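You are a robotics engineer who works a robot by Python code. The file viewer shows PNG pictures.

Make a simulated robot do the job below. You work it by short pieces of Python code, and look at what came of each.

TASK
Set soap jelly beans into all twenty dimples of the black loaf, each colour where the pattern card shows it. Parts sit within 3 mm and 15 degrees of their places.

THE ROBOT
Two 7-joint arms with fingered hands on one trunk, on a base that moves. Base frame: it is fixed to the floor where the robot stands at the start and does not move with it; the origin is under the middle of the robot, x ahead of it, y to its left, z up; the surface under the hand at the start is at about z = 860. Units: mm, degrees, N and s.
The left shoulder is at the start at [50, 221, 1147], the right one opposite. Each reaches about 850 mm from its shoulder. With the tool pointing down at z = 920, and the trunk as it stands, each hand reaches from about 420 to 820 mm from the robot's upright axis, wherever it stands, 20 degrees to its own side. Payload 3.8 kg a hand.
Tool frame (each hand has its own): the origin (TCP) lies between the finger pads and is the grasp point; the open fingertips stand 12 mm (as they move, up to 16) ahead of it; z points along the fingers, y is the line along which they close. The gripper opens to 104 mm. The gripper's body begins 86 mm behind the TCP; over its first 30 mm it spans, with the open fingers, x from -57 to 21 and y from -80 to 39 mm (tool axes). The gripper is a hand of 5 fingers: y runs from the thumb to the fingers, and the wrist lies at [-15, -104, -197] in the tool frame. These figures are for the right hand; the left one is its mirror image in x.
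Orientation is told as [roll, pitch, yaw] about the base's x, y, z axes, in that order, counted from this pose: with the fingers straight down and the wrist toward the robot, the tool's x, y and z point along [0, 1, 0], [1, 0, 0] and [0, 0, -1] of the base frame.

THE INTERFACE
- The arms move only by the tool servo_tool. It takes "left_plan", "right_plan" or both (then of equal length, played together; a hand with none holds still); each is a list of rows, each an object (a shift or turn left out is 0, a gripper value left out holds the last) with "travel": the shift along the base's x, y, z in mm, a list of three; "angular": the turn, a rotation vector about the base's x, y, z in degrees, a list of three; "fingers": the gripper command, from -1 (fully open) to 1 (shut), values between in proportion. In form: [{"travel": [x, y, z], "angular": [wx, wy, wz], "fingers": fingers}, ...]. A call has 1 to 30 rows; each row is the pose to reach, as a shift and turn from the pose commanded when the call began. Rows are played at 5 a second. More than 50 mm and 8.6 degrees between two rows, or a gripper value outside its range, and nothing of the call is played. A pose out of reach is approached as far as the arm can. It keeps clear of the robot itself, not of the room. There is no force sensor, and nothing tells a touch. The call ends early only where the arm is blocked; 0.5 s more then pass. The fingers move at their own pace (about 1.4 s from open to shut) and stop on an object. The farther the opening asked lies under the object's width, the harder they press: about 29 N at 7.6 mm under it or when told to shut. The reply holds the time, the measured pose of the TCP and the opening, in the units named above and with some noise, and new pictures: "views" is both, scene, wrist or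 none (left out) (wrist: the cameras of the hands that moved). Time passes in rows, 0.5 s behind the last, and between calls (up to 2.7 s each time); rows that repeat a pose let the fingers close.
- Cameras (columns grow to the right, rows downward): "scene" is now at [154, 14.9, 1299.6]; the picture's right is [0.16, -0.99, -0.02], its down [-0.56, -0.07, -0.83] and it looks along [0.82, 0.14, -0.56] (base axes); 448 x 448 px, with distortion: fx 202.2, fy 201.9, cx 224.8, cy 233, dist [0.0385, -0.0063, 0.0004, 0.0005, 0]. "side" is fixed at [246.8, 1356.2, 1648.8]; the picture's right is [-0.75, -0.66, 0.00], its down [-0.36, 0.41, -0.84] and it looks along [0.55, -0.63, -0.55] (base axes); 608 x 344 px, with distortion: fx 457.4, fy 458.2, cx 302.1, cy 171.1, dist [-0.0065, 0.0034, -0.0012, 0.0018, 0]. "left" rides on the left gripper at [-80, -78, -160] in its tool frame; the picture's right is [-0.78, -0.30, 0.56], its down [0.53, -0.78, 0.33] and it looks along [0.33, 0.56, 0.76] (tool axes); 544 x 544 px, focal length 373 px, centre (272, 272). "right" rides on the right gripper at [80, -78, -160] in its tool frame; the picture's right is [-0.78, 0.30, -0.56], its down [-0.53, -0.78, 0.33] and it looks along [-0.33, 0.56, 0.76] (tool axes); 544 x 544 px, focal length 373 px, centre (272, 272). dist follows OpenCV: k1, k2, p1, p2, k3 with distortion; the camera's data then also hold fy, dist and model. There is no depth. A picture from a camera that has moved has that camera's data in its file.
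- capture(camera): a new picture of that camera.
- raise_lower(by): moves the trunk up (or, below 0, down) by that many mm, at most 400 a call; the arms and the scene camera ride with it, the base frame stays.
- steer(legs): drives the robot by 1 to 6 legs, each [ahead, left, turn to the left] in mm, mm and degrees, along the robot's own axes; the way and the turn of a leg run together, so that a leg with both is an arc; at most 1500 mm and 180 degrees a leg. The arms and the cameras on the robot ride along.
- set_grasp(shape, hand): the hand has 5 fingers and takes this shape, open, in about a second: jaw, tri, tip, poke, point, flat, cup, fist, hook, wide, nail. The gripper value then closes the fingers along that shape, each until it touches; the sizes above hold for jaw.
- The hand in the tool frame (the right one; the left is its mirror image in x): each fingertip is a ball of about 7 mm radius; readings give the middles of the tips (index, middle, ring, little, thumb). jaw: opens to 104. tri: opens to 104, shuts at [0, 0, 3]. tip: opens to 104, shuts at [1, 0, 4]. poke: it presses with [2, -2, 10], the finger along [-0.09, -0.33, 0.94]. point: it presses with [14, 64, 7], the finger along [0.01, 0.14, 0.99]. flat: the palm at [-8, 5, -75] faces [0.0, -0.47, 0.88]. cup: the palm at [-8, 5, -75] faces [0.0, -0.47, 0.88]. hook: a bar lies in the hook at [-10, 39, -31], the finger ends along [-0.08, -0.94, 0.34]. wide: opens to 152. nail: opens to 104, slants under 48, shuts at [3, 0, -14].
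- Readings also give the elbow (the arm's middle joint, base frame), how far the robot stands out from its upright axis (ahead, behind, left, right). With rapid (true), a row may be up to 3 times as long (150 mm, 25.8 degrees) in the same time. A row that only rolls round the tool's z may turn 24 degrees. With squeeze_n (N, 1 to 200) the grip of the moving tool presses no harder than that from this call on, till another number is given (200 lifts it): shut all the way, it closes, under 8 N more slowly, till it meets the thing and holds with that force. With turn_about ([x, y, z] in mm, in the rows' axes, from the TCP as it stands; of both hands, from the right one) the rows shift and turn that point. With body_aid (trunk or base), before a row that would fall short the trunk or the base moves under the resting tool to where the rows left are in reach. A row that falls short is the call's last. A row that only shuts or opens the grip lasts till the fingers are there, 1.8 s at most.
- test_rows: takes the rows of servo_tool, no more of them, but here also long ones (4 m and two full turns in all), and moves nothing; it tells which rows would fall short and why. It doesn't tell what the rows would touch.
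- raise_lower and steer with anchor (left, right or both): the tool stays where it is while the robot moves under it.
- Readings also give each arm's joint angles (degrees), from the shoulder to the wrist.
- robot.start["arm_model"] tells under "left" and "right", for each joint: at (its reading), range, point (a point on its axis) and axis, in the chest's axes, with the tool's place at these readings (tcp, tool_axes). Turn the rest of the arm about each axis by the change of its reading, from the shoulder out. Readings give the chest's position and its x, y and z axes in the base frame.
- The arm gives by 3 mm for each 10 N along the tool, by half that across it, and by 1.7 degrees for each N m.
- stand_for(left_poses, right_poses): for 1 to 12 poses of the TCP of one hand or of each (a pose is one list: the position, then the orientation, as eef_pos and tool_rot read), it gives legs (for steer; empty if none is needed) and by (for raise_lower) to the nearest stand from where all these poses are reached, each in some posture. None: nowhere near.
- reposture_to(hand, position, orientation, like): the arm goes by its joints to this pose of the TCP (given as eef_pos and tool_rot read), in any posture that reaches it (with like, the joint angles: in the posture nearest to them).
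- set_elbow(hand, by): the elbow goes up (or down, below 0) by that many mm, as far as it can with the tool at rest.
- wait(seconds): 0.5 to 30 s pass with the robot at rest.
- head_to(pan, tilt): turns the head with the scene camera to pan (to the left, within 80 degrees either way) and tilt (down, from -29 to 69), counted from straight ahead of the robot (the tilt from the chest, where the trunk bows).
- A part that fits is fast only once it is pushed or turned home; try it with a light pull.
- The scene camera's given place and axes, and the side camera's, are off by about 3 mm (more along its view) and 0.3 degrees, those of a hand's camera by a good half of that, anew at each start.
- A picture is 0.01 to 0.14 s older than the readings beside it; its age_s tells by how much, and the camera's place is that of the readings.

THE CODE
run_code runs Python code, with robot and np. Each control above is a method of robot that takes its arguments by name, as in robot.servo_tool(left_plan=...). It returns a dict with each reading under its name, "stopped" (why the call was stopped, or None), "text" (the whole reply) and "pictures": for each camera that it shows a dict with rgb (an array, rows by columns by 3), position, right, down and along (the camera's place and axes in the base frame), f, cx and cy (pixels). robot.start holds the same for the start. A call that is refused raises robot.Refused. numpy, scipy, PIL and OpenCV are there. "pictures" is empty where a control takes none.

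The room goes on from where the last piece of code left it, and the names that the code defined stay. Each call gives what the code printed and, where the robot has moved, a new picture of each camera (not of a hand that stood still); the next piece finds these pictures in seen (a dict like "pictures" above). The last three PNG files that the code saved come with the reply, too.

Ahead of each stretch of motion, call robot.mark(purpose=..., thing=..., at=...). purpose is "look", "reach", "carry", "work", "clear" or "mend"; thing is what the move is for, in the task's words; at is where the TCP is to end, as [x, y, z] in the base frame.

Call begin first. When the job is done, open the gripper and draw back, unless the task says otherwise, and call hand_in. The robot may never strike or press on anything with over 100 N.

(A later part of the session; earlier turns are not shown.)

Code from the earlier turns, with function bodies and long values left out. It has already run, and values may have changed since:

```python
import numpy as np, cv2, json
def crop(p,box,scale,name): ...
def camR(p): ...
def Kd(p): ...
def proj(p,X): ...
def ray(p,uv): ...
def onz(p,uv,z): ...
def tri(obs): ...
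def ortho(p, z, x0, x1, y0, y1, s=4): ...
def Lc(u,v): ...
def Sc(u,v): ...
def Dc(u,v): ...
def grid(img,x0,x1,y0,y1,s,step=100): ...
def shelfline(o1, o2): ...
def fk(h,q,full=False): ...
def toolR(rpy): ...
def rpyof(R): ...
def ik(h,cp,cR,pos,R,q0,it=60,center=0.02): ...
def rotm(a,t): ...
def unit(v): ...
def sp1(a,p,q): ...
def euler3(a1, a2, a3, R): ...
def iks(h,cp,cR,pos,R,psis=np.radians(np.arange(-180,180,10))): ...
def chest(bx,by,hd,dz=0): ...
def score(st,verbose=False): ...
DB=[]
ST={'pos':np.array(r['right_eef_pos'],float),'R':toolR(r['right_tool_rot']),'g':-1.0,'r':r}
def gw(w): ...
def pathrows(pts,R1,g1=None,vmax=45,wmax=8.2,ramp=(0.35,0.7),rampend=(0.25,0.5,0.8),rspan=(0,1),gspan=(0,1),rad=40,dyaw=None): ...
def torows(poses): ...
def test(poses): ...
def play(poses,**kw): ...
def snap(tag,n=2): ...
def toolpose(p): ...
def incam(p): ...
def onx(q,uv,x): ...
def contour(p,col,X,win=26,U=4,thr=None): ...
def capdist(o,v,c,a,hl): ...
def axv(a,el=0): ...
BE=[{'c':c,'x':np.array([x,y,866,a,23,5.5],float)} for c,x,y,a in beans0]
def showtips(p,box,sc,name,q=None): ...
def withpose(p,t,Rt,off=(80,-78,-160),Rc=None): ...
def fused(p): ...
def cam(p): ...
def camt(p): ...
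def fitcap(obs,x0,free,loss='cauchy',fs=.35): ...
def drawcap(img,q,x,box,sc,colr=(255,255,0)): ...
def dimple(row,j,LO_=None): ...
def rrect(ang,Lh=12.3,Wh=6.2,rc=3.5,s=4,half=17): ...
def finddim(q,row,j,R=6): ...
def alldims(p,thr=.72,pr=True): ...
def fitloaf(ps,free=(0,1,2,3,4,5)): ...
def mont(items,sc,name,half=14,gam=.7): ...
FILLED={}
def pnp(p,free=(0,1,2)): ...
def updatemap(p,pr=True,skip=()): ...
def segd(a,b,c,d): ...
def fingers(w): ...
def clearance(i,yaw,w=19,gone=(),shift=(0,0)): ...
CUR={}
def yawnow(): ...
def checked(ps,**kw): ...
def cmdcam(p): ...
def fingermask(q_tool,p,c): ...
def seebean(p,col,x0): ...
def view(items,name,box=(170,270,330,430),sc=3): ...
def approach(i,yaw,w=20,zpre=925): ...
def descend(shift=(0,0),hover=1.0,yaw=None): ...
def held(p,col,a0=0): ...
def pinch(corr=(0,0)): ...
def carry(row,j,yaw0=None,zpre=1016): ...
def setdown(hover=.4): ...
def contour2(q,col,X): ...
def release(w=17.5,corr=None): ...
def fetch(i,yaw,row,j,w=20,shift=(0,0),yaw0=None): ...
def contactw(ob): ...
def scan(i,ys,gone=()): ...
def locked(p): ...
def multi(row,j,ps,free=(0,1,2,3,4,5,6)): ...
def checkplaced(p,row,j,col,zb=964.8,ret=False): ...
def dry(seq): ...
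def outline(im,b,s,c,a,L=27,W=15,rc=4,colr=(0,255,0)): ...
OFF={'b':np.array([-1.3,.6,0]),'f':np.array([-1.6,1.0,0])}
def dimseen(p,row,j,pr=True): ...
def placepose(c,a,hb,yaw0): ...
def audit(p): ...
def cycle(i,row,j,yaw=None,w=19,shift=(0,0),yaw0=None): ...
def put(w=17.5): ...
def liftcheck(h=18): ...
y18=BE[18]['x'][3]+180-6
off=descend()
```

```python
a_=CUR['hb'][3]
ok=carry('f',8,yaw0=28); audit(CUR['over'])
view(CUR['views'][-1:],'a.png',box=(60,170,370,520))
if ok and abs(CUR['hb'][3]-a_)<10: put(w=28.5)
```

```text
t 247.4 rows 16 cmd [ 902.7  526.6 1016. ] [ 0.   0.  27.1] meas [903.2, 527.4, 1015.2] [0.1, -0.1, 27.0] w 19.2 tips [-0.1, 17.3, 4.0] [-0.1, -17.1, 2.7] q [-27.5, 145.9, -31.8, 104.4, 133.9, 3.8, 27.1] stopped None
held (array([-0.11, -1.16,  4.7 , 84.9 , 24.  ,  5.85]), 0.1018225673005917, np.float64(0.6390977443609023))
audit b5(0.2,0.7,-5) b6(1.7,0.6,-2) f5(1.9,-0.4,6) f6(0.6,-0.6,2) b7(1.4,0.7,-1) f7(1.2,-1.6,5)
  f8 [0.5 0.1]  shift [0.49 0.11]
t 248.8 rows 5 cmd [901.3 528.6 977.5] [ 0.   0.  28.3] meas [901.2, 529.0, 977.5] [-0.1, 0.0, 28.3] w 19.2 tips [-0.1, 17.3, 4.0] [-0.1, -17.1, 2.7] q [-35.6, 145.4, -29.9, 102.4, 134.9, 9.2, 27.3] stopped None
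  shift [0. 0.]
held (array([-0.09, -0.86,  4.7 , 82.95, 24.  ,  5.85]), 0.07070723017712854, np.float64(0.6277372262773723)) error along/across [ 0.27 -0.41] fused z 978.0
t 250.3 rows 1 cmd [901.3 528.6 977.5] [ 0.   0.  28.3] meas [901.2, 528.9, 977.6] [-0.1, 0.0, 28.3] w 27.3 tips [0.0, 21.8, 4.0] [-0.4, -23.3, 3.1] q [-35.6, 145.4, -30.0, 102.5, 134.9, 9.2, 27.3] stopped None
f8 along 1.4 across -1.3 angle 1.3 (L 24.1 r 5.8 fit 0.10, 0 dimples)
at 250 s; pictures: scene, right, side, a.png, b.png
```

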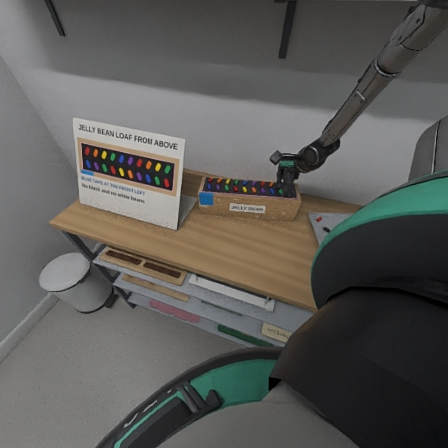

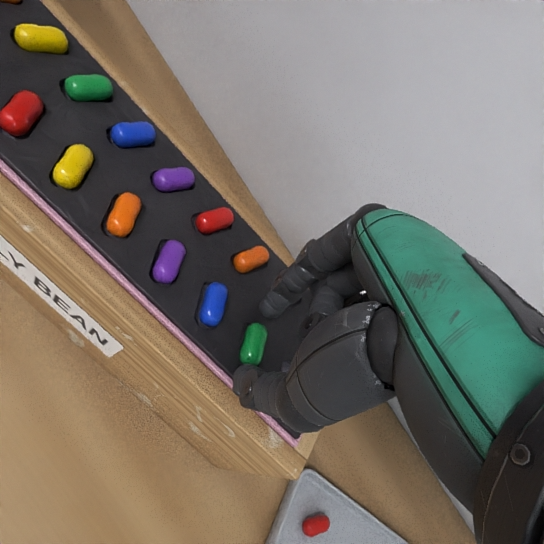

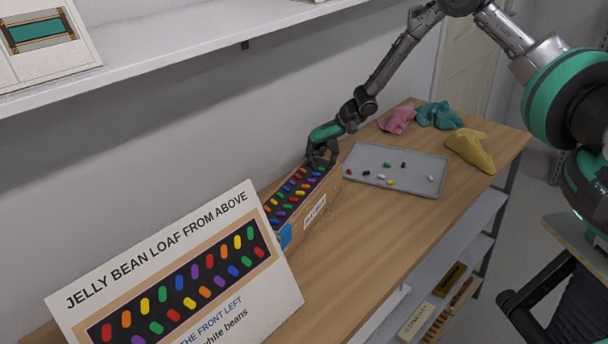

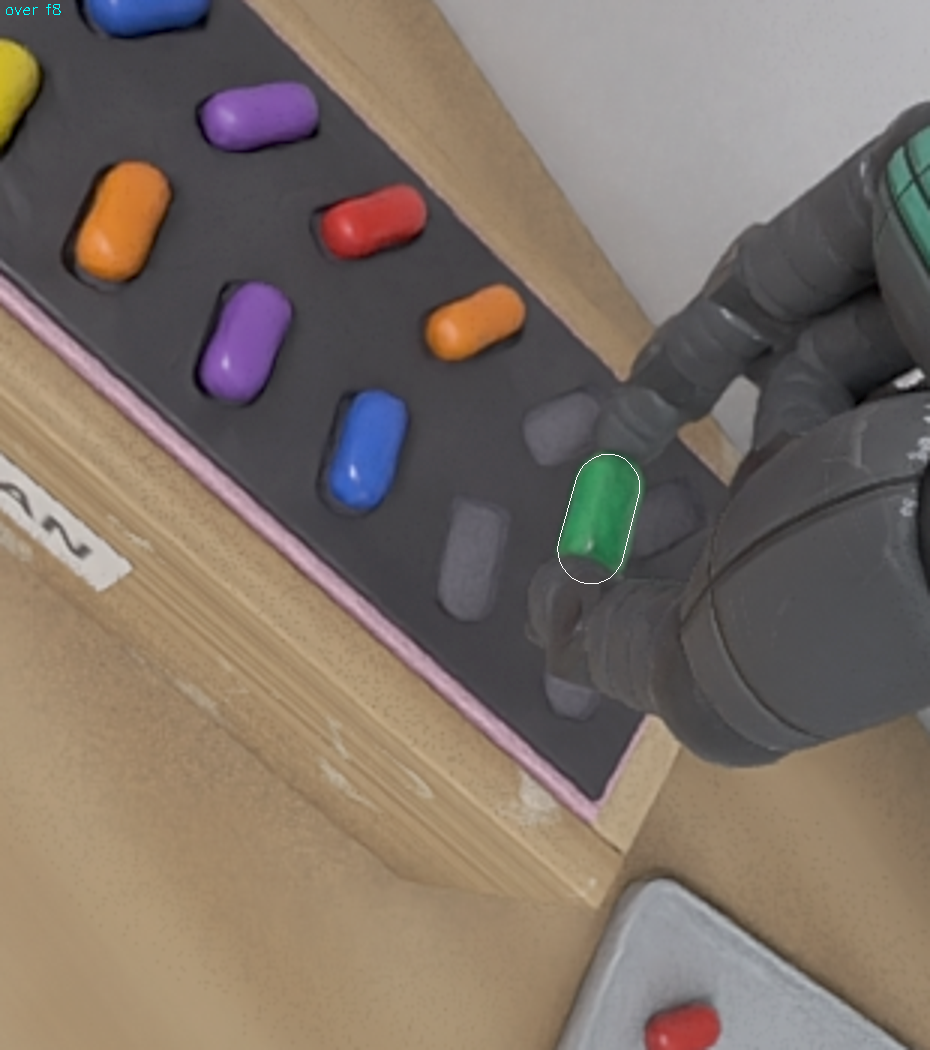

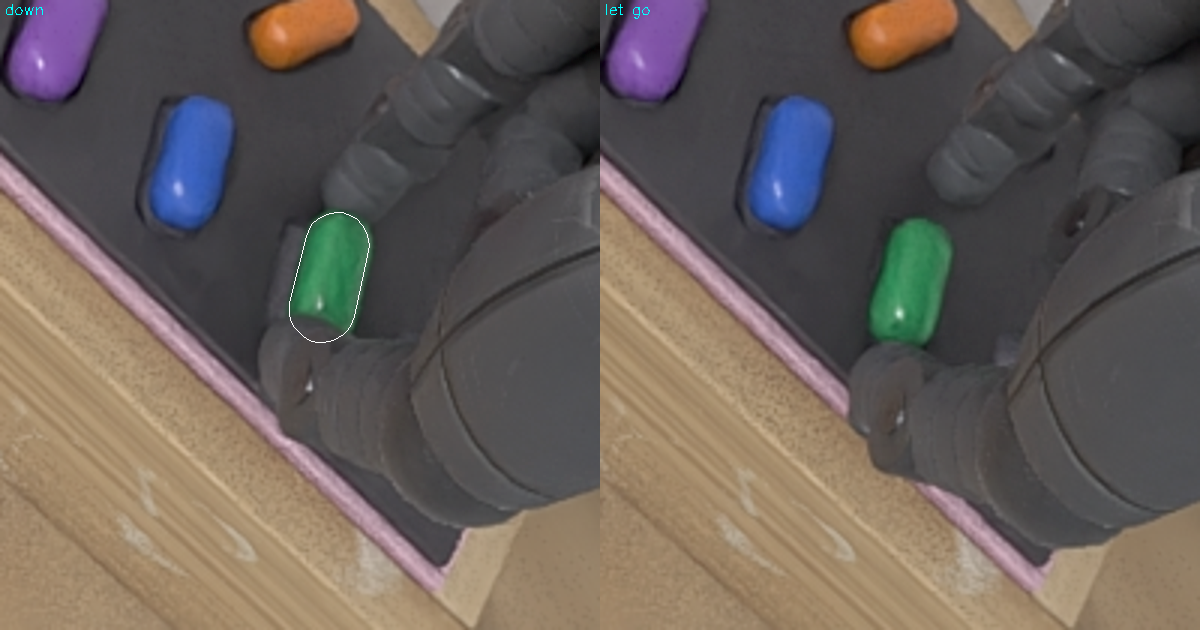

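```python
y11=BE[11]['x'][3]-90+22
x=approach(11,y11,20.5)
print(clearance(11,y11,20.5))
off=descend()
if abs(off[0])<1.5 and abs(off[1])<2.2:
    pinch(corr=(off[0] if abs(off[0])>.6 else 0,0))
view(CUR['views'],'a.png',box=(180,260,320,440))
```

```text
right hand would fall short: row 4, 5 (row 4: joint 2, 5 at its end (1 is at the shoulder); short by 10.0 mm and 1.0 degrees; another posture of the arm reaches the last pose; with body_aid the robot looks for a place from which the rows are in reach)
right fingertips at the last pose, as now bent (base frame): [[810.0, 336.0, 920.0], [784.0, 327.0, 974.0], [782.0, 311.0, 981.0], [780.0, 300.0, 986.0], [765.0, 336.0, 921.0]]
Traceback (most recent call last):
  File "code67", line 3, in <module>
    x=approach(11,y11,20.5)
  File "code39", line 44, in approach
    checked(pathrows(pts,toolR([0,0,yaw]),gw(w),rad=70,dyaw=dy,rspan=(0.05 if z0<1000 else 0,1),gspan=(.15,.5)))
    ~~~~~~~^^^^^^^^^^^^^^^^^^^^^^^^^^^^^^^^^^^^^^^^^^^^^^^^^^^^^^^^^^^^^^^^^^^^^^^^^^^^^^^^^^^^^^^^^^^^^^^^^^^^^
  File "code39", line 7, in checked
    if not t.startswith('every row is in reach'): print(t); raise RuntimeError('not in reach')
                                                            ^^^^^^^^^^^^^^^^^^^^^^^^^^^^^^^^^^
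RuntimeError: not in reach
at 250 s; pictures: scene, side
```

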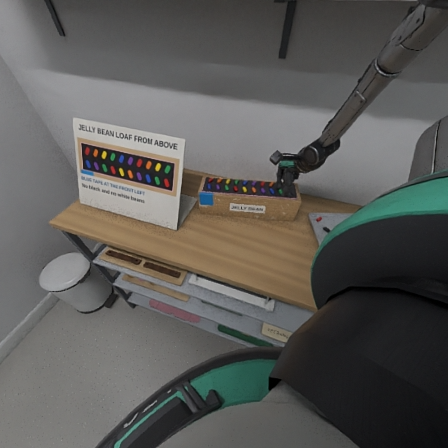

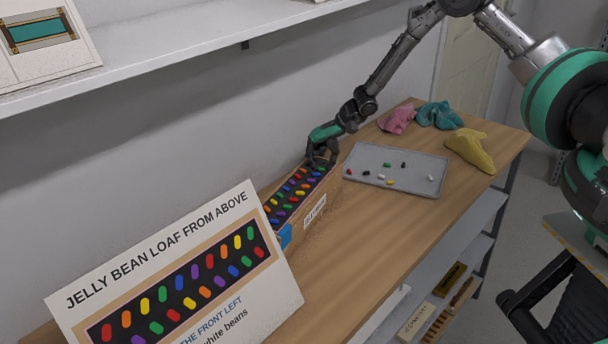

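```python
y4=BE[4]['x'][3]+90; bx=BE[4]['x']; c,a=dimple('f',9); print(bx,clearance(4,y4))
x0,y0,z0=ST['pos']; y2=min(max(bx[1]+70,390),y0-20); f=(y0-y2)/(y0-bx[1])
ps=pathrows([(x0,y0,1015),(x0+(bx[0]-x0)*f,y2,1025),(bx[0],bx[1],965),(bx[0],bx[1],925)],toolR([0,0,y4]),gw(19),rad=70,rspan=(.05,1))
for p_,R_,g_ in ps: print(p_.round(0),round(rpyof(R_)[2]),end='; ')
ps2=ps+[(np.array(p,float),toolR([0,0,y]),0) for p,y in [((bx[0],bx[1],877),y4),((bx[0],bx[1],975),y4+10),((912,440,1022),100),((c[0],c[1],1016),123),((c[0],c[1],977),123)]]
print(test(ps2))
```

```text
[914.11 365.58 872.   -33.03  24.     5.85] idx 7.3(rim) 8.9(rim), thb 12.8(bw) 31.0(rim)
[901. 529. 993.] 29; [ 903.  510. 1014.] 32; [ 906.  467. 1021.] 38; [ 909.  425. 1011.] 43; [912. 390. 985.] 49; [914. 369. 957.] 53; [914. 366. 936.] 56; [914. 366. 925.] 57; every row is in reach
right fingertips at the last pose, as now bent (base frame): [[897.0, 515.0, 972.0], [919.0, 498.0, 1026.0], [933.0, 505.0, 1033.0], [944.0, 509.0, 1038.0], [922.0, 477.0, 973.0]]
at 250 s; pictures: scene, side
```

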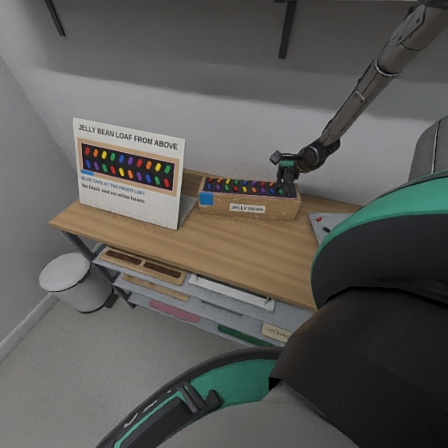

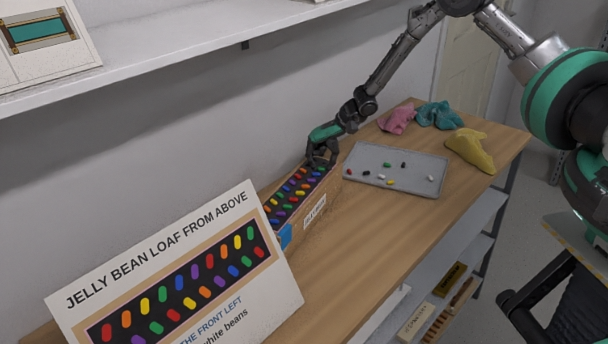

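```python
cycle(4,'f',9)
```

```text
4 [914.11 365.58 -33.03] idx 7.3(rim) 8.9(rim), thb 12.8(bw) 31.0(rim)
t 252.5 rows 8 cmd [914.1 365.6 925. ] [ 0.  0. 57.] meas [915.4, 366.6, 923.4] [0.1, 0.0, 57.2] w 18.0 tips [0.2, 17.4, 3.9] [0.3, -16.9, 3.3] q [55.1, 105.9, -92.9, 82.7, 149.7, -28.0, -65.2] stopped None
  moved/updated 4 R [ 3.07  1.43 -0.7 ]
bean [916.98 366.46 -33.9 ] (0.08, np.float64(0.83)) map [917.18 367.01 -33.73] dz -0.53
t 253.7 rows 5 cmd [917.5 366.5 877.8] [ 0.   0.  56.1] meas [917.5, 367.2, 877.5] [0.1, 0.1, 56.4] w 18.0 tips [0.2, 17.4, 3.9] [0.3, -16.9, 3.3] q [67.0, 99.5, -109.0, 76.2, 156.7, -25.3, -73.0] stopped None
in tool frame [-0.19  0.27] angle 90.8 (0.13, np.float64(0.91)) dz -0.08
t 255.0 rows 2 cmd [917.5 366.5 876.8] [ 0.   0.  56.1] meas [917.6, 367.3, 877.2] [0.1, 0.1, 56.3] w 6.5 tips [0.6, 10.6, 4.4] [0.3, -12.9, 4.3] q [67.1, 99.4, -109.2, 76.1, 157.1, -25.2, -73.3] stopped None
held (array([ 0.32, -1.51,  4.7 , -1.32, 24.  ,  5.85]), 0.169603604347623, np.float64(0.5038167938931297))
t 257.7 rows 12 cmd [ 908.4  497.7 1016. ] [  0.    0.  123.4] meas [909.1, 497.7, 1016.2] [0.1, -0.2, 123.3] w 5.5 tips [0.4, 10.1, 5.0] [0.4, -12.0, 3.0] q [74.9, 78.8, -80.5, 53.4, 128.8, -86.6, -98.1] stopped None
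held (array([ 0.7 , -1.4 ,  4.7 , -0.79, 24.  ,  5.85]), 0.13940186837465296, np.float64(0.48120300751879697))
audit 
  shift [0. 0.]
t 259.0 rows 5 cmd [907.2 498.8 977.2] [  0.    0.  123.1] meas [909.5, 498.5, 977.6] [-0.3, -0.1, 123.2] w 5.7 tips [0.4, 10.1, 5.0] [0.4, -12.0, 3.0] q [73.5, 77.0, -86.6, 51.4, 133.3, -81.8, -102.4] stopped None
  shift [0. 0.]
held (array([ 0.77, -1.11,  4.7 , -2.65, 24.  ,  5.85]), 0.12698101927199534, np.float64(0.47794117647058826)) error along/across [0.33 0.28] fused z 977.5
t 260.5 rows 1 cmd [907.2 498.8 977.2] [  0.    0.  123.1] meas [909.5, 498.3, 977.8] [-0.3, -0.1, 123.2] w 16.5 tips [0.5, 15.8, 4.7] [0.4, -17.4, 3.2] q [73.5, 77.0, -86.5, 51.4, 133.3, -81.8, -102.4] stopped None
f9 along 0.3 across 1.2 angle 4.3 (L 24.8 r 6.1 fit 0.12, 0 dimples)
elbow [682.6, 294.3, 1251.1]
at 260 s; pictures: scene, right, side, a.png, b.png
```

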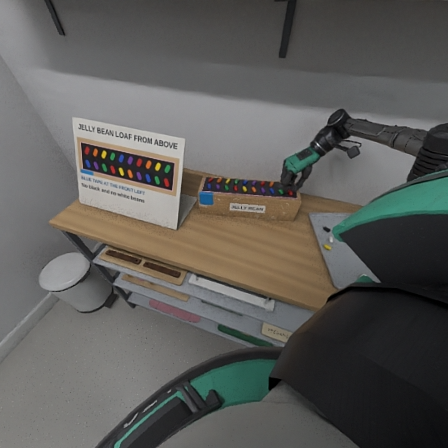

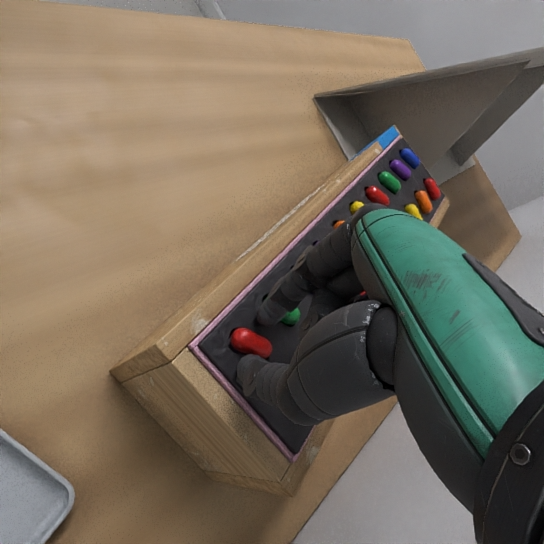

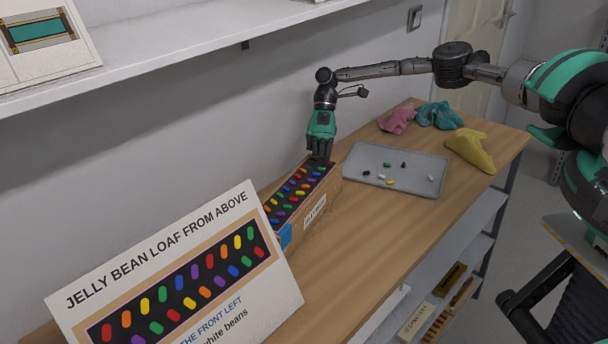

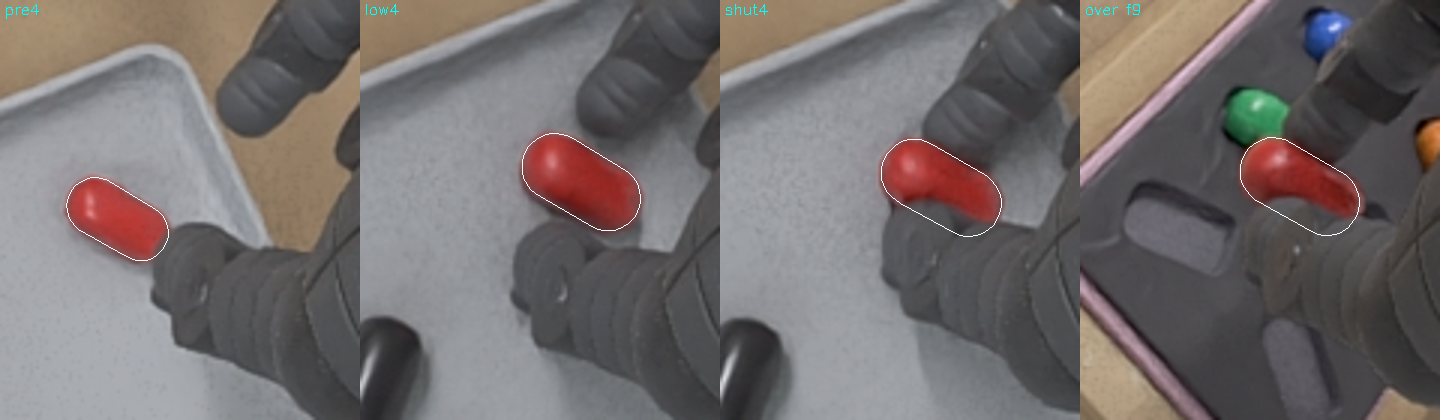

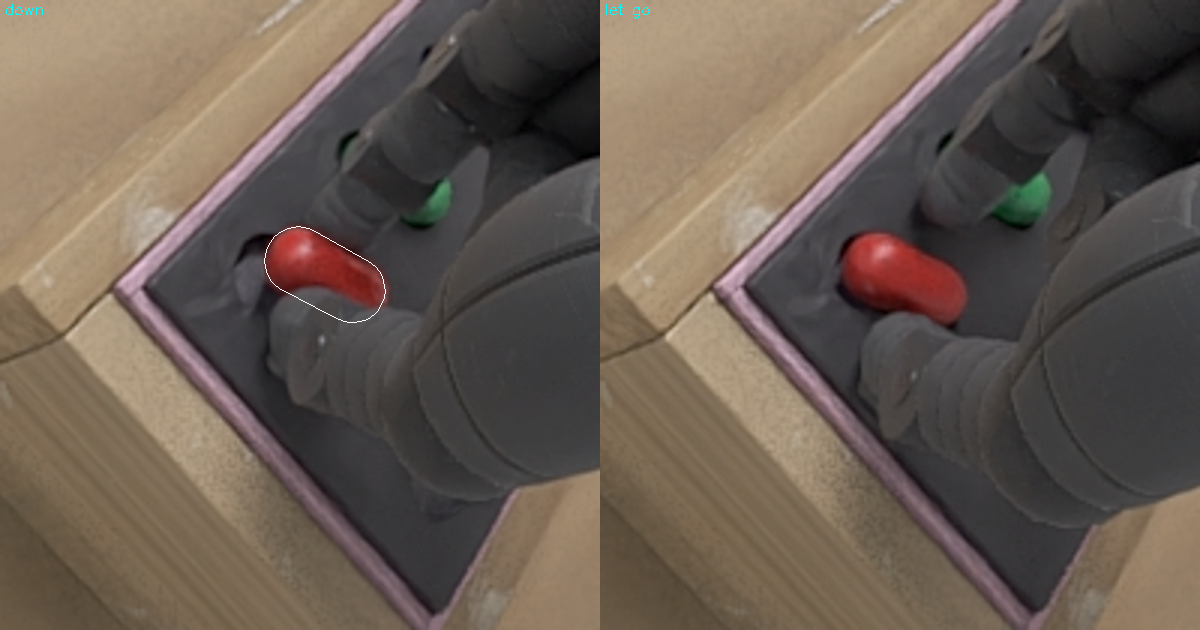

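```python
y11=BE[11]['x'][3]-90+22
x=approach(11,y11,20.5)
print(clearance(11,y11,20.5))
off=descend()
if abs(off[0])<1.5 and abs(off[1])<2.2:
    pinch(corr=(off[0] if abs(off[0])>.6 else 0,0))
view(CUR['views'],'a.png',box=(180,260,320,440))
```

```text
t 264.9 rows 18 cmd [787.7 335.5 925. ] [0.  0.  0.6] meas [788.7, 336.2, 924.2] [0.2, 0.0, 0.8] w 19.1 tips [0.7, 17.5, 4.2] [-0.3, -17.8, 2.4] q [-25.5, 137.4, -56.2, 127.7, 163.1, 34.6, 6.2] stopped None
bean [788.67 335.74  66.62] (0.09, np.float64(0.9)) map [788.46 335.78  67.76] dz -0.4
idx 3.9(bw) 16.0(rim), thb 2.3(rim) 36.4(bw)
t 266.4 rows 5 cmd [789.  335.3 877.7] [ 0.   0.  -1.4] meas [789.0, 336.1, 877.5] [-0.2, -0.3, -1.3] w 19.1 tips [0.7, 17.5, 4.2] [-0.3, -17.8, 2.4] q [-46.9, 137.3, -44.5, 122.2, 164.3, 41.5, 17.7] stopped None
in tool frame [-0.01  0.15] angle 67.1 (0.1, np.float64(0.84)) dz 0.03
t 267.8 rows 2 cmd [789.  335.3 876.7] [ 0.   0.  -1.4] meas [788.8, 336.2, 877.6] [-0.2, -0.3, -1.3] w 6.5 tips [0.5, 9.7, 3.9] [-0.1, -13.5, 3.0] q [-46.8, 137.3, -44.5, 122.2, 164.3, 41.4, 17.6] stopped None
held (array([ 1.01, -2.38,  4.7 ,  6.68, 24.  ,  5.85]), 0.12399158169478186, np.float64(0.5271317829457365))
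at 268 s; pictures: scene, right, side, a.png
```

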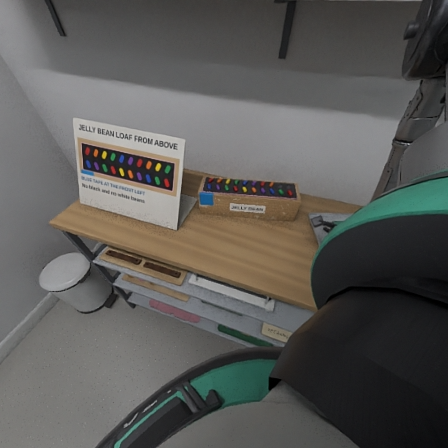

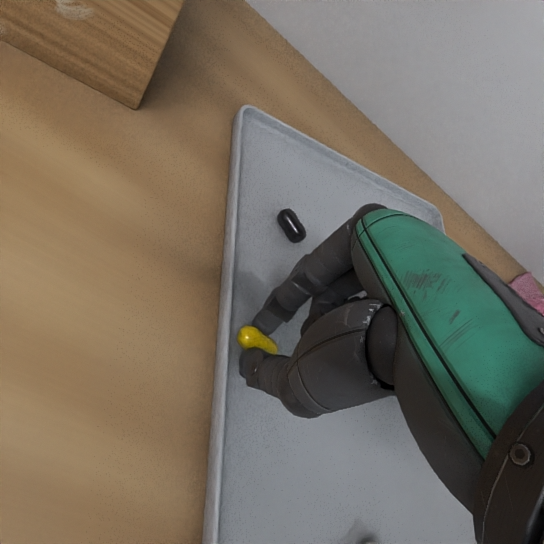

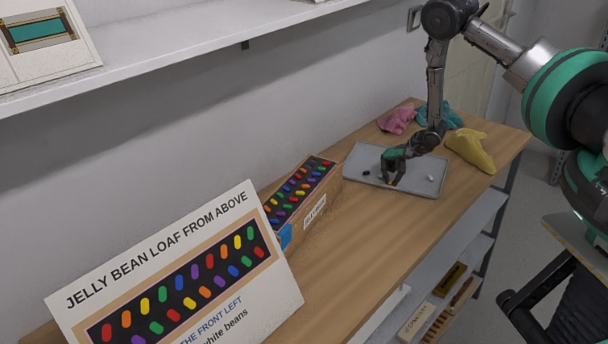

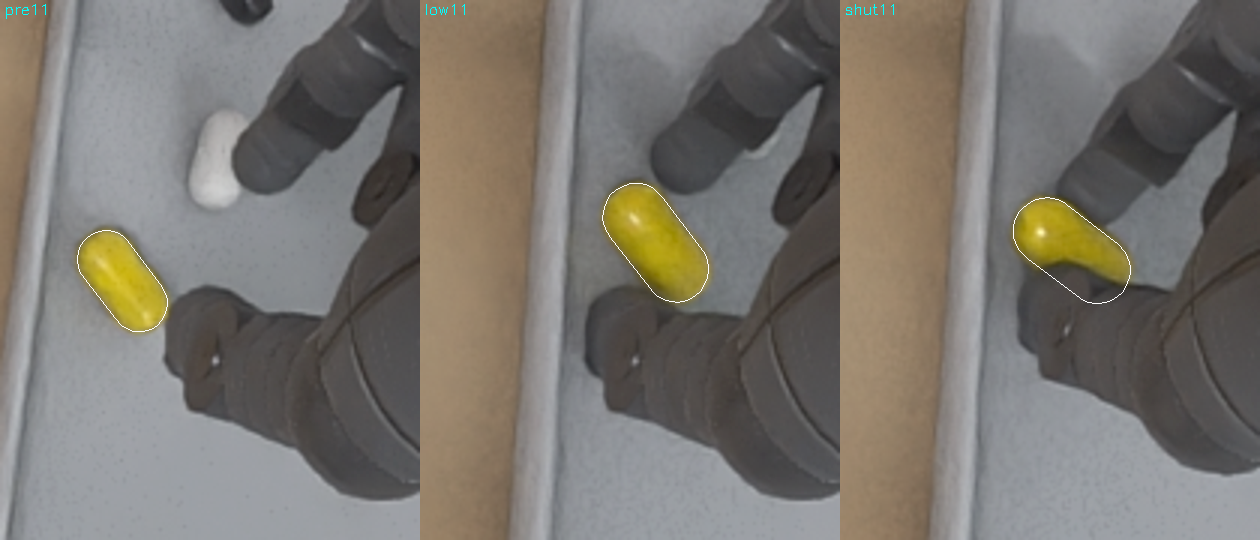

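```python
def _ds(p,row,j,pr=True):
    q=cmdcam(p); D_=[];W=[]
    for rr in 'bf':
        for k in range(max(0,j-2),min(10,j+4)):
            if (rr,k) in FILLED: continue
            f=finddim(q,rr,k)
            if f and f[1]>.74 and np.abs((f[0]-dimple(rr,k)[0])[:2]).max()<3:
                D_.append((f[0]-dimple(rr,k)[0])[:2]); W.append(f[1]**6/(1+np.linalg.norm(dimple(rr,k)[0]-dimple(row,j)[0])/25)**2)
                if pr: print('  %s%d'%(rr,k),D_[-1].round(1),round(f[1],2),end='')
    d=np.average(D_,0,W) if D_ else np.array([.7,-.5])
    if pr: print('  shift',d)
    c,a=dimple(row,j); CUR['nd']=len(D_); return np.r_[c[:2]+d,c[2]],a
ok=carry('b',8); audit(CUR['over'])
view(CUR['views'][-1:],'a.png',box=(100,170,370,520))
if ok: put(w=18)
```

```text
t 271.4 rows 15 cmd [ 941.7  538.7 1016. ] [ 0.   0.  83.4] meas [940.5, 540.1, 1015.5] [-0.3, -0.2, 83.4] w 5.9 tips [1.4, 9.7, 4.7] [2.2, -12.8, 3.1] q [57.2, 84.5, -62.8, 68.3, 120.3, -57.9, -56.8] stopped None
held (array([ 2.87, -2.03,  4.7 ,  8.59, 24.  ,  5.85]), 0.11780431551150139, np.float64(0.549618320610687))
audit b5(-1.7,1.4,-4) b6(-0.3,1.4,-3) f5(0.7,1.3,3) f6(-0.5,1.1,3) b7(-0.4,1.6,-1) f7(0.4,0.6,6) f8(-0.0,0.8,0) f9(-0.2,1.1,3)
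  b8 [ 1.5 -1.2] 0.9  b9 [ 1.6 -1.3] 0.89  shift [ 1.52 -1.22]
t 272.9 rows 5 cmd [943.5 538.  977.3] [ 0.  0. 92.] meas [944.2, 537.4, 976.6] [0.0, -0.2, 91.8] w 5.4 tips [1.4, 9.7, 4.7] [0.9, -13.4, 3.1] q [54.9, 77.8, -62.1, 57.8, 123.8, -62.8, -70.9] stopped None
  shift [ 0.7 -0.5]
held (array([ 2.54, -2.04,  4.7 ,  8.44, 24.  ,  5.85]), 0.21704907747285862, np.float64(0.5869565217391305)) error along/across [0.72 0.1 ] fused z 977.4
t 274.4 rows 1 cmd [943.5 538.  977.3] [ 0.  0. 92.] meas [944.4, 537.6, 976.2] [0.1, -0.1, 91.8] w 19.6 tips [-0.3, 15.6, 4.5] [-0.6, -17.2, 3.6] q [54.9, 77.8, -62.1, 57.8, 123.7, -62.8, -70.9] stopped None
b8 along 0.2 across 1.6 angle -0.5 (L 24.1 r 6.0 fit 0.14, 0 dimples)
at 274 s; pictures: scene, right, side, a.png, b.png
```

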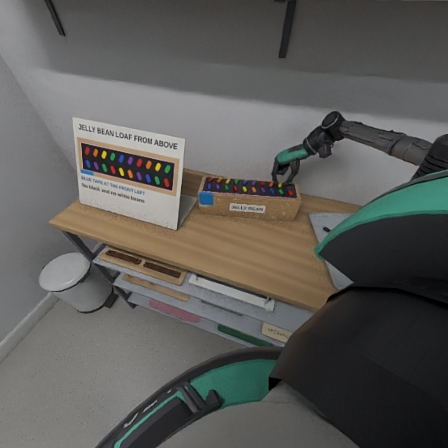

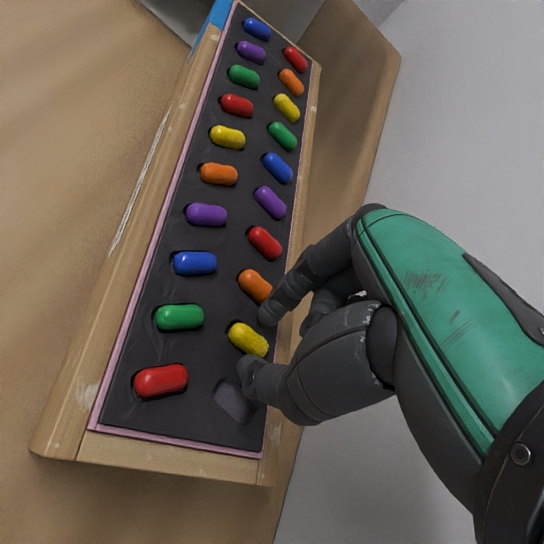

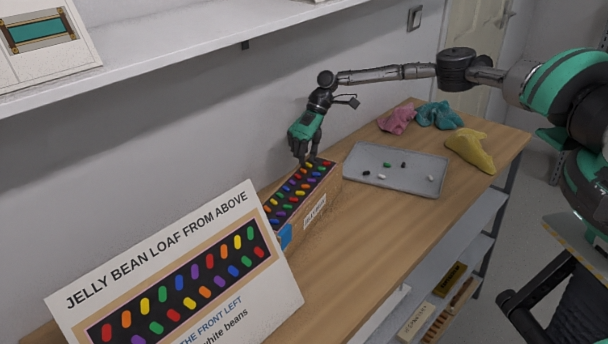

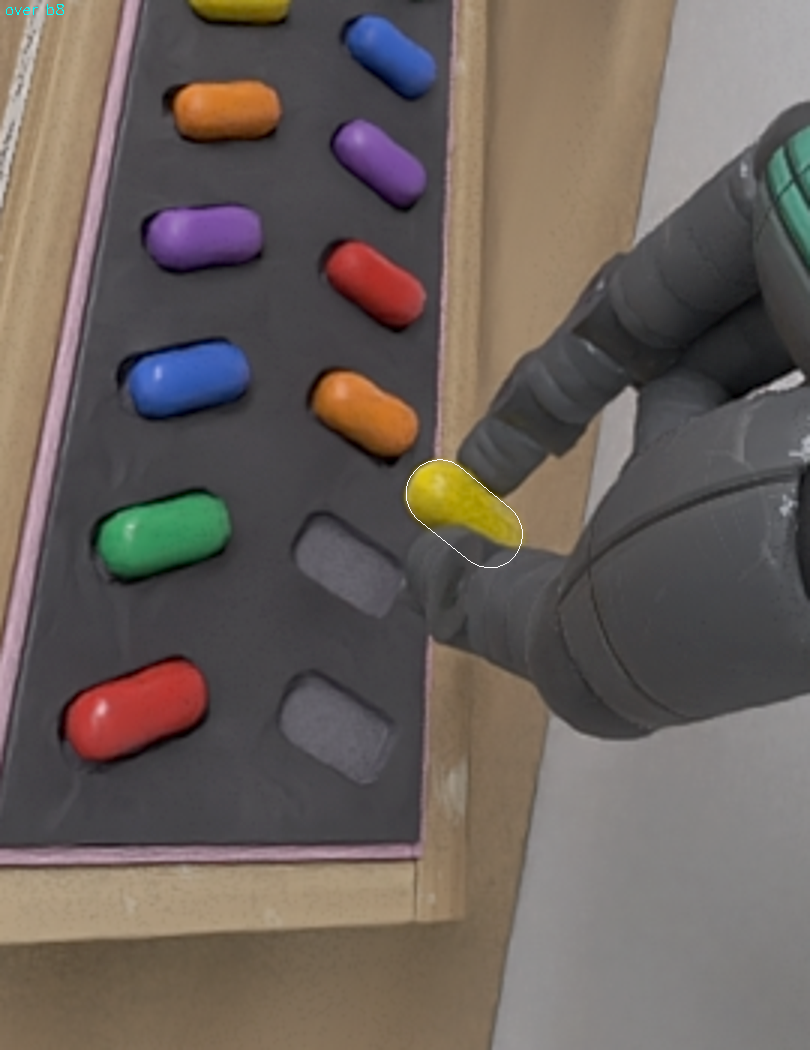

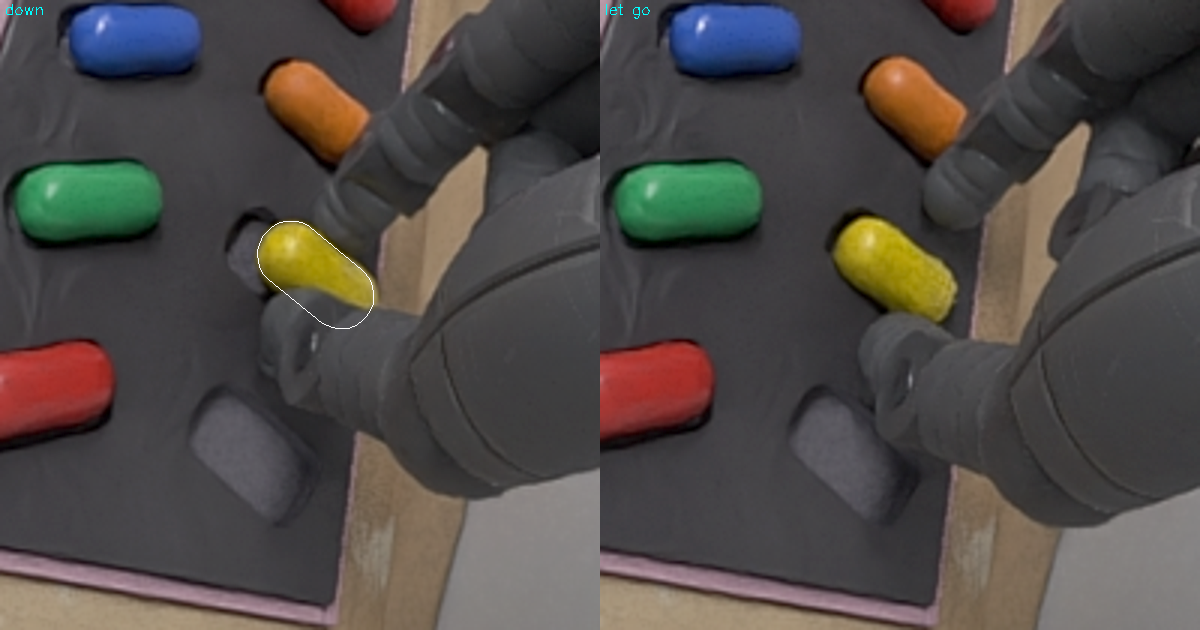

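```python
cycle(9,'b',9)
```

```text
9 [849.15 256.96   8.56] idx 33.1(bw) 43.6(bw), thb 31.3(bw) 73.3(rim)
t 277.2 rows 11 cmd [849.1 257.  925. ] [ 0.   0.  98.6] meas [849.9, 257.0, 925.8] [-0.2, -0.3, 98.3] w 18.8 tips [-0.3, 15.6, 4.5] [-0.6, -17.2, 3.6] q [77.6, 109.6, -113.7, 67.1, 152.4, -67.1, -112.8] stopped None
bean [848.65 255.65   7.96] (0.12, np.float64(0.96)) map [848.93 256.63   8.27] dz 0.54
t 278.7 rows 5 cmd [849.  256.  876.8] [ 0.  0. 98.] meas [850.9, 256.6, 876.2] [0.1, -0.1, 98.1] w 19.3 tips [-0.3, 15.6, 4.5] [-0.6, -17.2, 3.6] q [86.0, 103.6, -130.0, 60.6, 159.6, -64.4, -119.4] stopped None
in tool frame [0.35 0.41] angle 90.8 (0.14, np.float64(0.89)) dz -0.11
t 279.6 rows 2 cmd [849.  256.  875.8] [ 0.  0. 98.] meas [849.3, 256.8, 877.5] [0.0, -0.2, 98.1] w 4.6 tips [1.4, 12.6, 5.1] [0.3, -11.6, 4.0] q [86.1, 103.7, -130.0, 60.7, 159.7, -64.4, -119.4] stopped None
held (array([-0.18, -0.32,  4.7 ,  2.43, 24.  ,  5.85]), 0.1950766667986512, np.float64(0.5634920634920635))
t 282.3 rows 11 cmd [ 947.7  505.6 1016. ] [ 0.   0.  83.4] meas [946.6, 507.7, 1015.8] [0.1, 0.0, 83.3] w 4.8 tips [1.6, 10.6, 5.0] [-0.4, -11.2, 3.6] q [76.2, 87.4, -85.1, 66.5, 126.3, -58.6, -61.9] stopped None
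held (array([ 0.29, -1.07,  4.7 ,  1.49, 24.  ,  5.85]), 0.20541189234287538, np.float64(0.5079365079365079))
audit b6(-0.8,1.7,-1) f6(-0.6,1.5,2) b7(-1.6,2.1,-2) f7(0.2,0.9,6) f8(-0.3,1.3,2) f9(-0.4,1.5,5) b8(-0.5,1.3,1)
  b9 [ 1.7 -1.6] 0.88  shift [ 1.65 -1.59]
t 283.8 rows 5 cmd [948.6 505.3 977.2] [ 0.   0.  83.8] meas [948.8, 507.1, 978.0] [0.0, -0.2, 83.8] w 4.8 tips [1.6, 10.6, 5.0] [-0.4, -11.2, 3.6] q [71.7, 84.9, -86.7, 63.1, 131.6, -54.9, -67.6] stopped None
  shift [ 0.7 -0.5]
held (array([ 0.54, -0.7 ,  4.7 ,  1.64, 24.  ,  5.85]), 0.1609247500727955, np.float64(0.5193798449612403)) error along/across [0.15 0.37] fused z 977.6
t 285.3 rows 1 cmd [948.6 505.3 977.2] [ 0.   0.  83.8] meas [949.1, 507.2, 977.6] [0.0, -0.1, 83.8] w 20.4 tips [-0.1, 17.5, 2.7] [0.0, -17.9, 2.9] q [71.7, 84.9, -86.7, 63.1, 131.6, -54.9, -67.7] stopped None
b9 along 0.6 across 0.9 angle 0.7 (L 23.9 r 6.0 fit 0.17, 0 dimples)
elbow [667.7, 259.7, 1259.4]
at 285 s; pictures: scene, right, side, a.png, b.png
```

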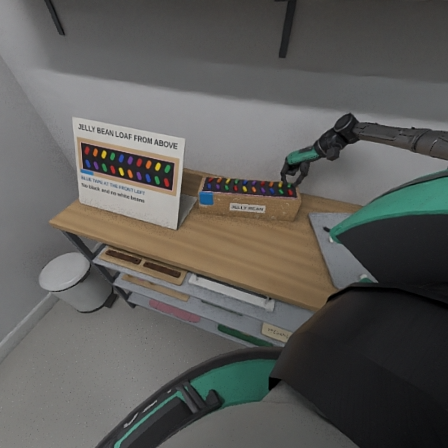

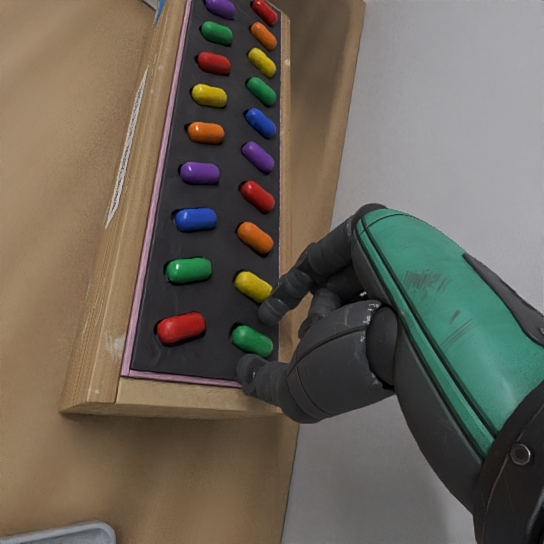

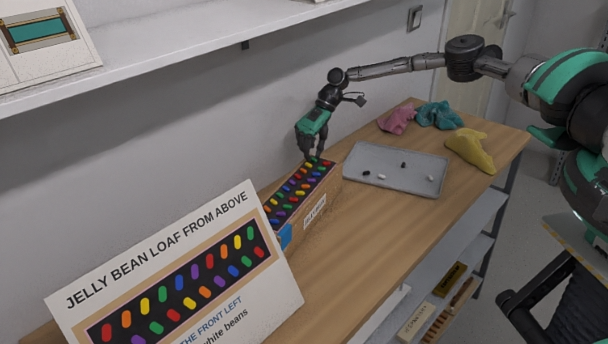

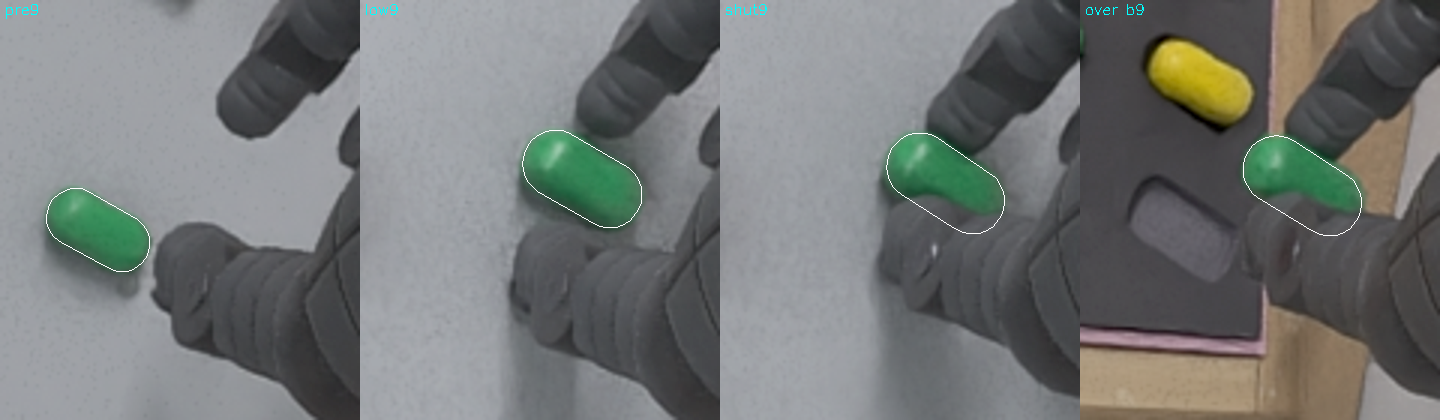

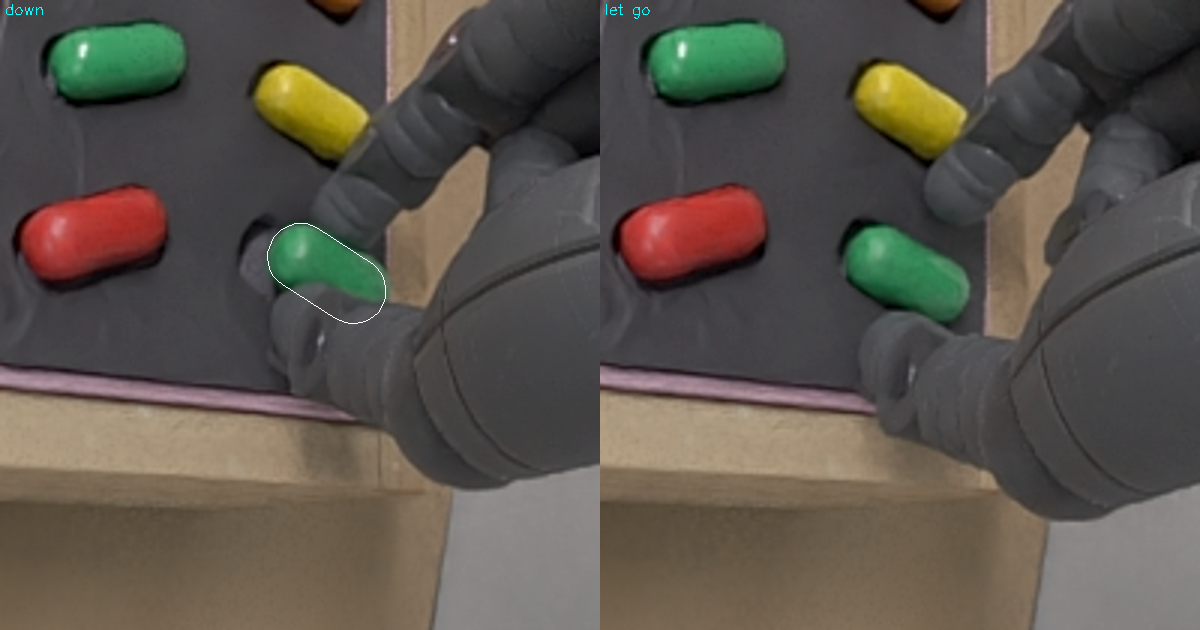

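```python
robot.mark(purpose="clear",thing="black loaf",at=[945,485,1055])
checked(pathrows([(ST['pos'][0],ST['pos'][1],1020),(945,485,1055)],ST['R'],gw(45),vmax=30,gspan=(.5,1)))
FIN=snap('final',4)
crop(FIN,(110,20,330,440),2.6,'a.png')
# bundle: beans + empty dimples over all pictures at the loaf
LP=[p for p in DB if p['cmd'][0][1]>450 and p['tag'] not in ('start',)]
order=list(FILLED.keys()); placed_at={}
k=0
for n,p in enumerate(LP):
    if p['tag'] in ('released1','let go'): placed_at[order[k]]=n; k+=1
print(k,len(LP))
OBS=[]
for n,p in enumerate(LP):
    q=cam(p); o={'d':{},'b':{}}
    for key in order:
        c,a=dimple(*key)
        if n<placed_at[key]:
            f=finddim(q,*key)
            if f and f[1]>.8: o['d'][key]=f[2]
        else:
            X=np.r_[(c+OFF[key[0]])[:2],966]; uv=proj(q,X)[0]
            if not(25<uv[0]<520 and 22<uv[1]<520) or np.linalg.norm(X-q['position'])>400: continue
            ct=contour(q,FILLED[key],X,thr=.75)
            if ct is None or len(ct)<40 or fingermask(camt(p),p,ct).mean()<.97: continue
            x,e=fitcap([(q,ct)],np.r_[X,a,24,5.85],[0,1,3,4,5],loss='linear')
            if 22.5<x[4]<26.5 and 5.5<x[5]<6.7 and e<.3: o['b'][key]=(proj(q,x[:3])[0],x[3]-a)
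    OBS.append(o)
print([(p['tag'],len(o['d']),len(o['b'])) for p,o in zip(LP,OBS)])
```

```text
t 287.0 rows 6 cmd [ 945.  485. 1055.] [ 0.   0.  83.8] meas [945.4, 485.6, 1054.4] [0.0, -0.2, 83.8] w 40.3 tips [-0.4, 28.5, 4.2] [0.4, -29.7, 3.5] q [76.9, 91.3, -80.1, 68.7, 123.8, -64.2, -60.4] stopped None
20 63
[('preplace1', 6, 0), ('low_place1', 4, 0), ('down1', 4, 0), ('released1', 4, 0), ('after1', 7, 1), ('over f0', 5, 0), ('down', 4, 0), ('let go', 4, 0), ('over b1', 6, 2), ('down', 4, 2), ('let go', 4, 2), ('over b2', 7, 3), ('down', 5, 3), ('let go', 5, 3), ('over b3', 8, 4), ('down', 4, 4), ('let go', 5, 4), ('over f1', 3, 2), ('down', 2, 2), ('let go', 2, 1), ('over f2', 4, 1), ('down', 1, 1), ('let go', 1, 0), ('over f3', 4, 0), ('down', 1, 0), ('let go', 1, 0), ('over b4', 6, 8), ('down', 4, 7), ('let go', 4, 7), ('over f4', 4, 8), ('down', 1, 8), ('let go', 1, 8), ('over b5', 3, 6), ('down', 0, 6), ('let go', 0, 6), ('over b6', 7, 10), ('down', 5, 6), ('let go', 5, 6), ('over f5', 4, 1), ('down', 4, 1), ('let go', 4, 0), ('over f6', 1, 10), ('down', 0, 9), ('let go', 0, 9), ('over b7', 6, 10), ('down', 4, 11), ('let go', 4, 11), ('over f7', 3, 0), ('down', 2, 0), ('let go', 1, 0), ('over f8', 1, 10), ('down', 0, 10), ('let go', 0, 10), ('over f9', 0, 0), ('down', 0, 0), ('let go', 0, 0), ('over b8', 2, 14), ('down', 0, 9), ('let go', 0, 10), ('over b9', 1, 12), ('down', 0, 12), ('let go', 0, 13), ('final', 0, 12)]
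at 287 s; pictures: scene, right, side, a.png
```

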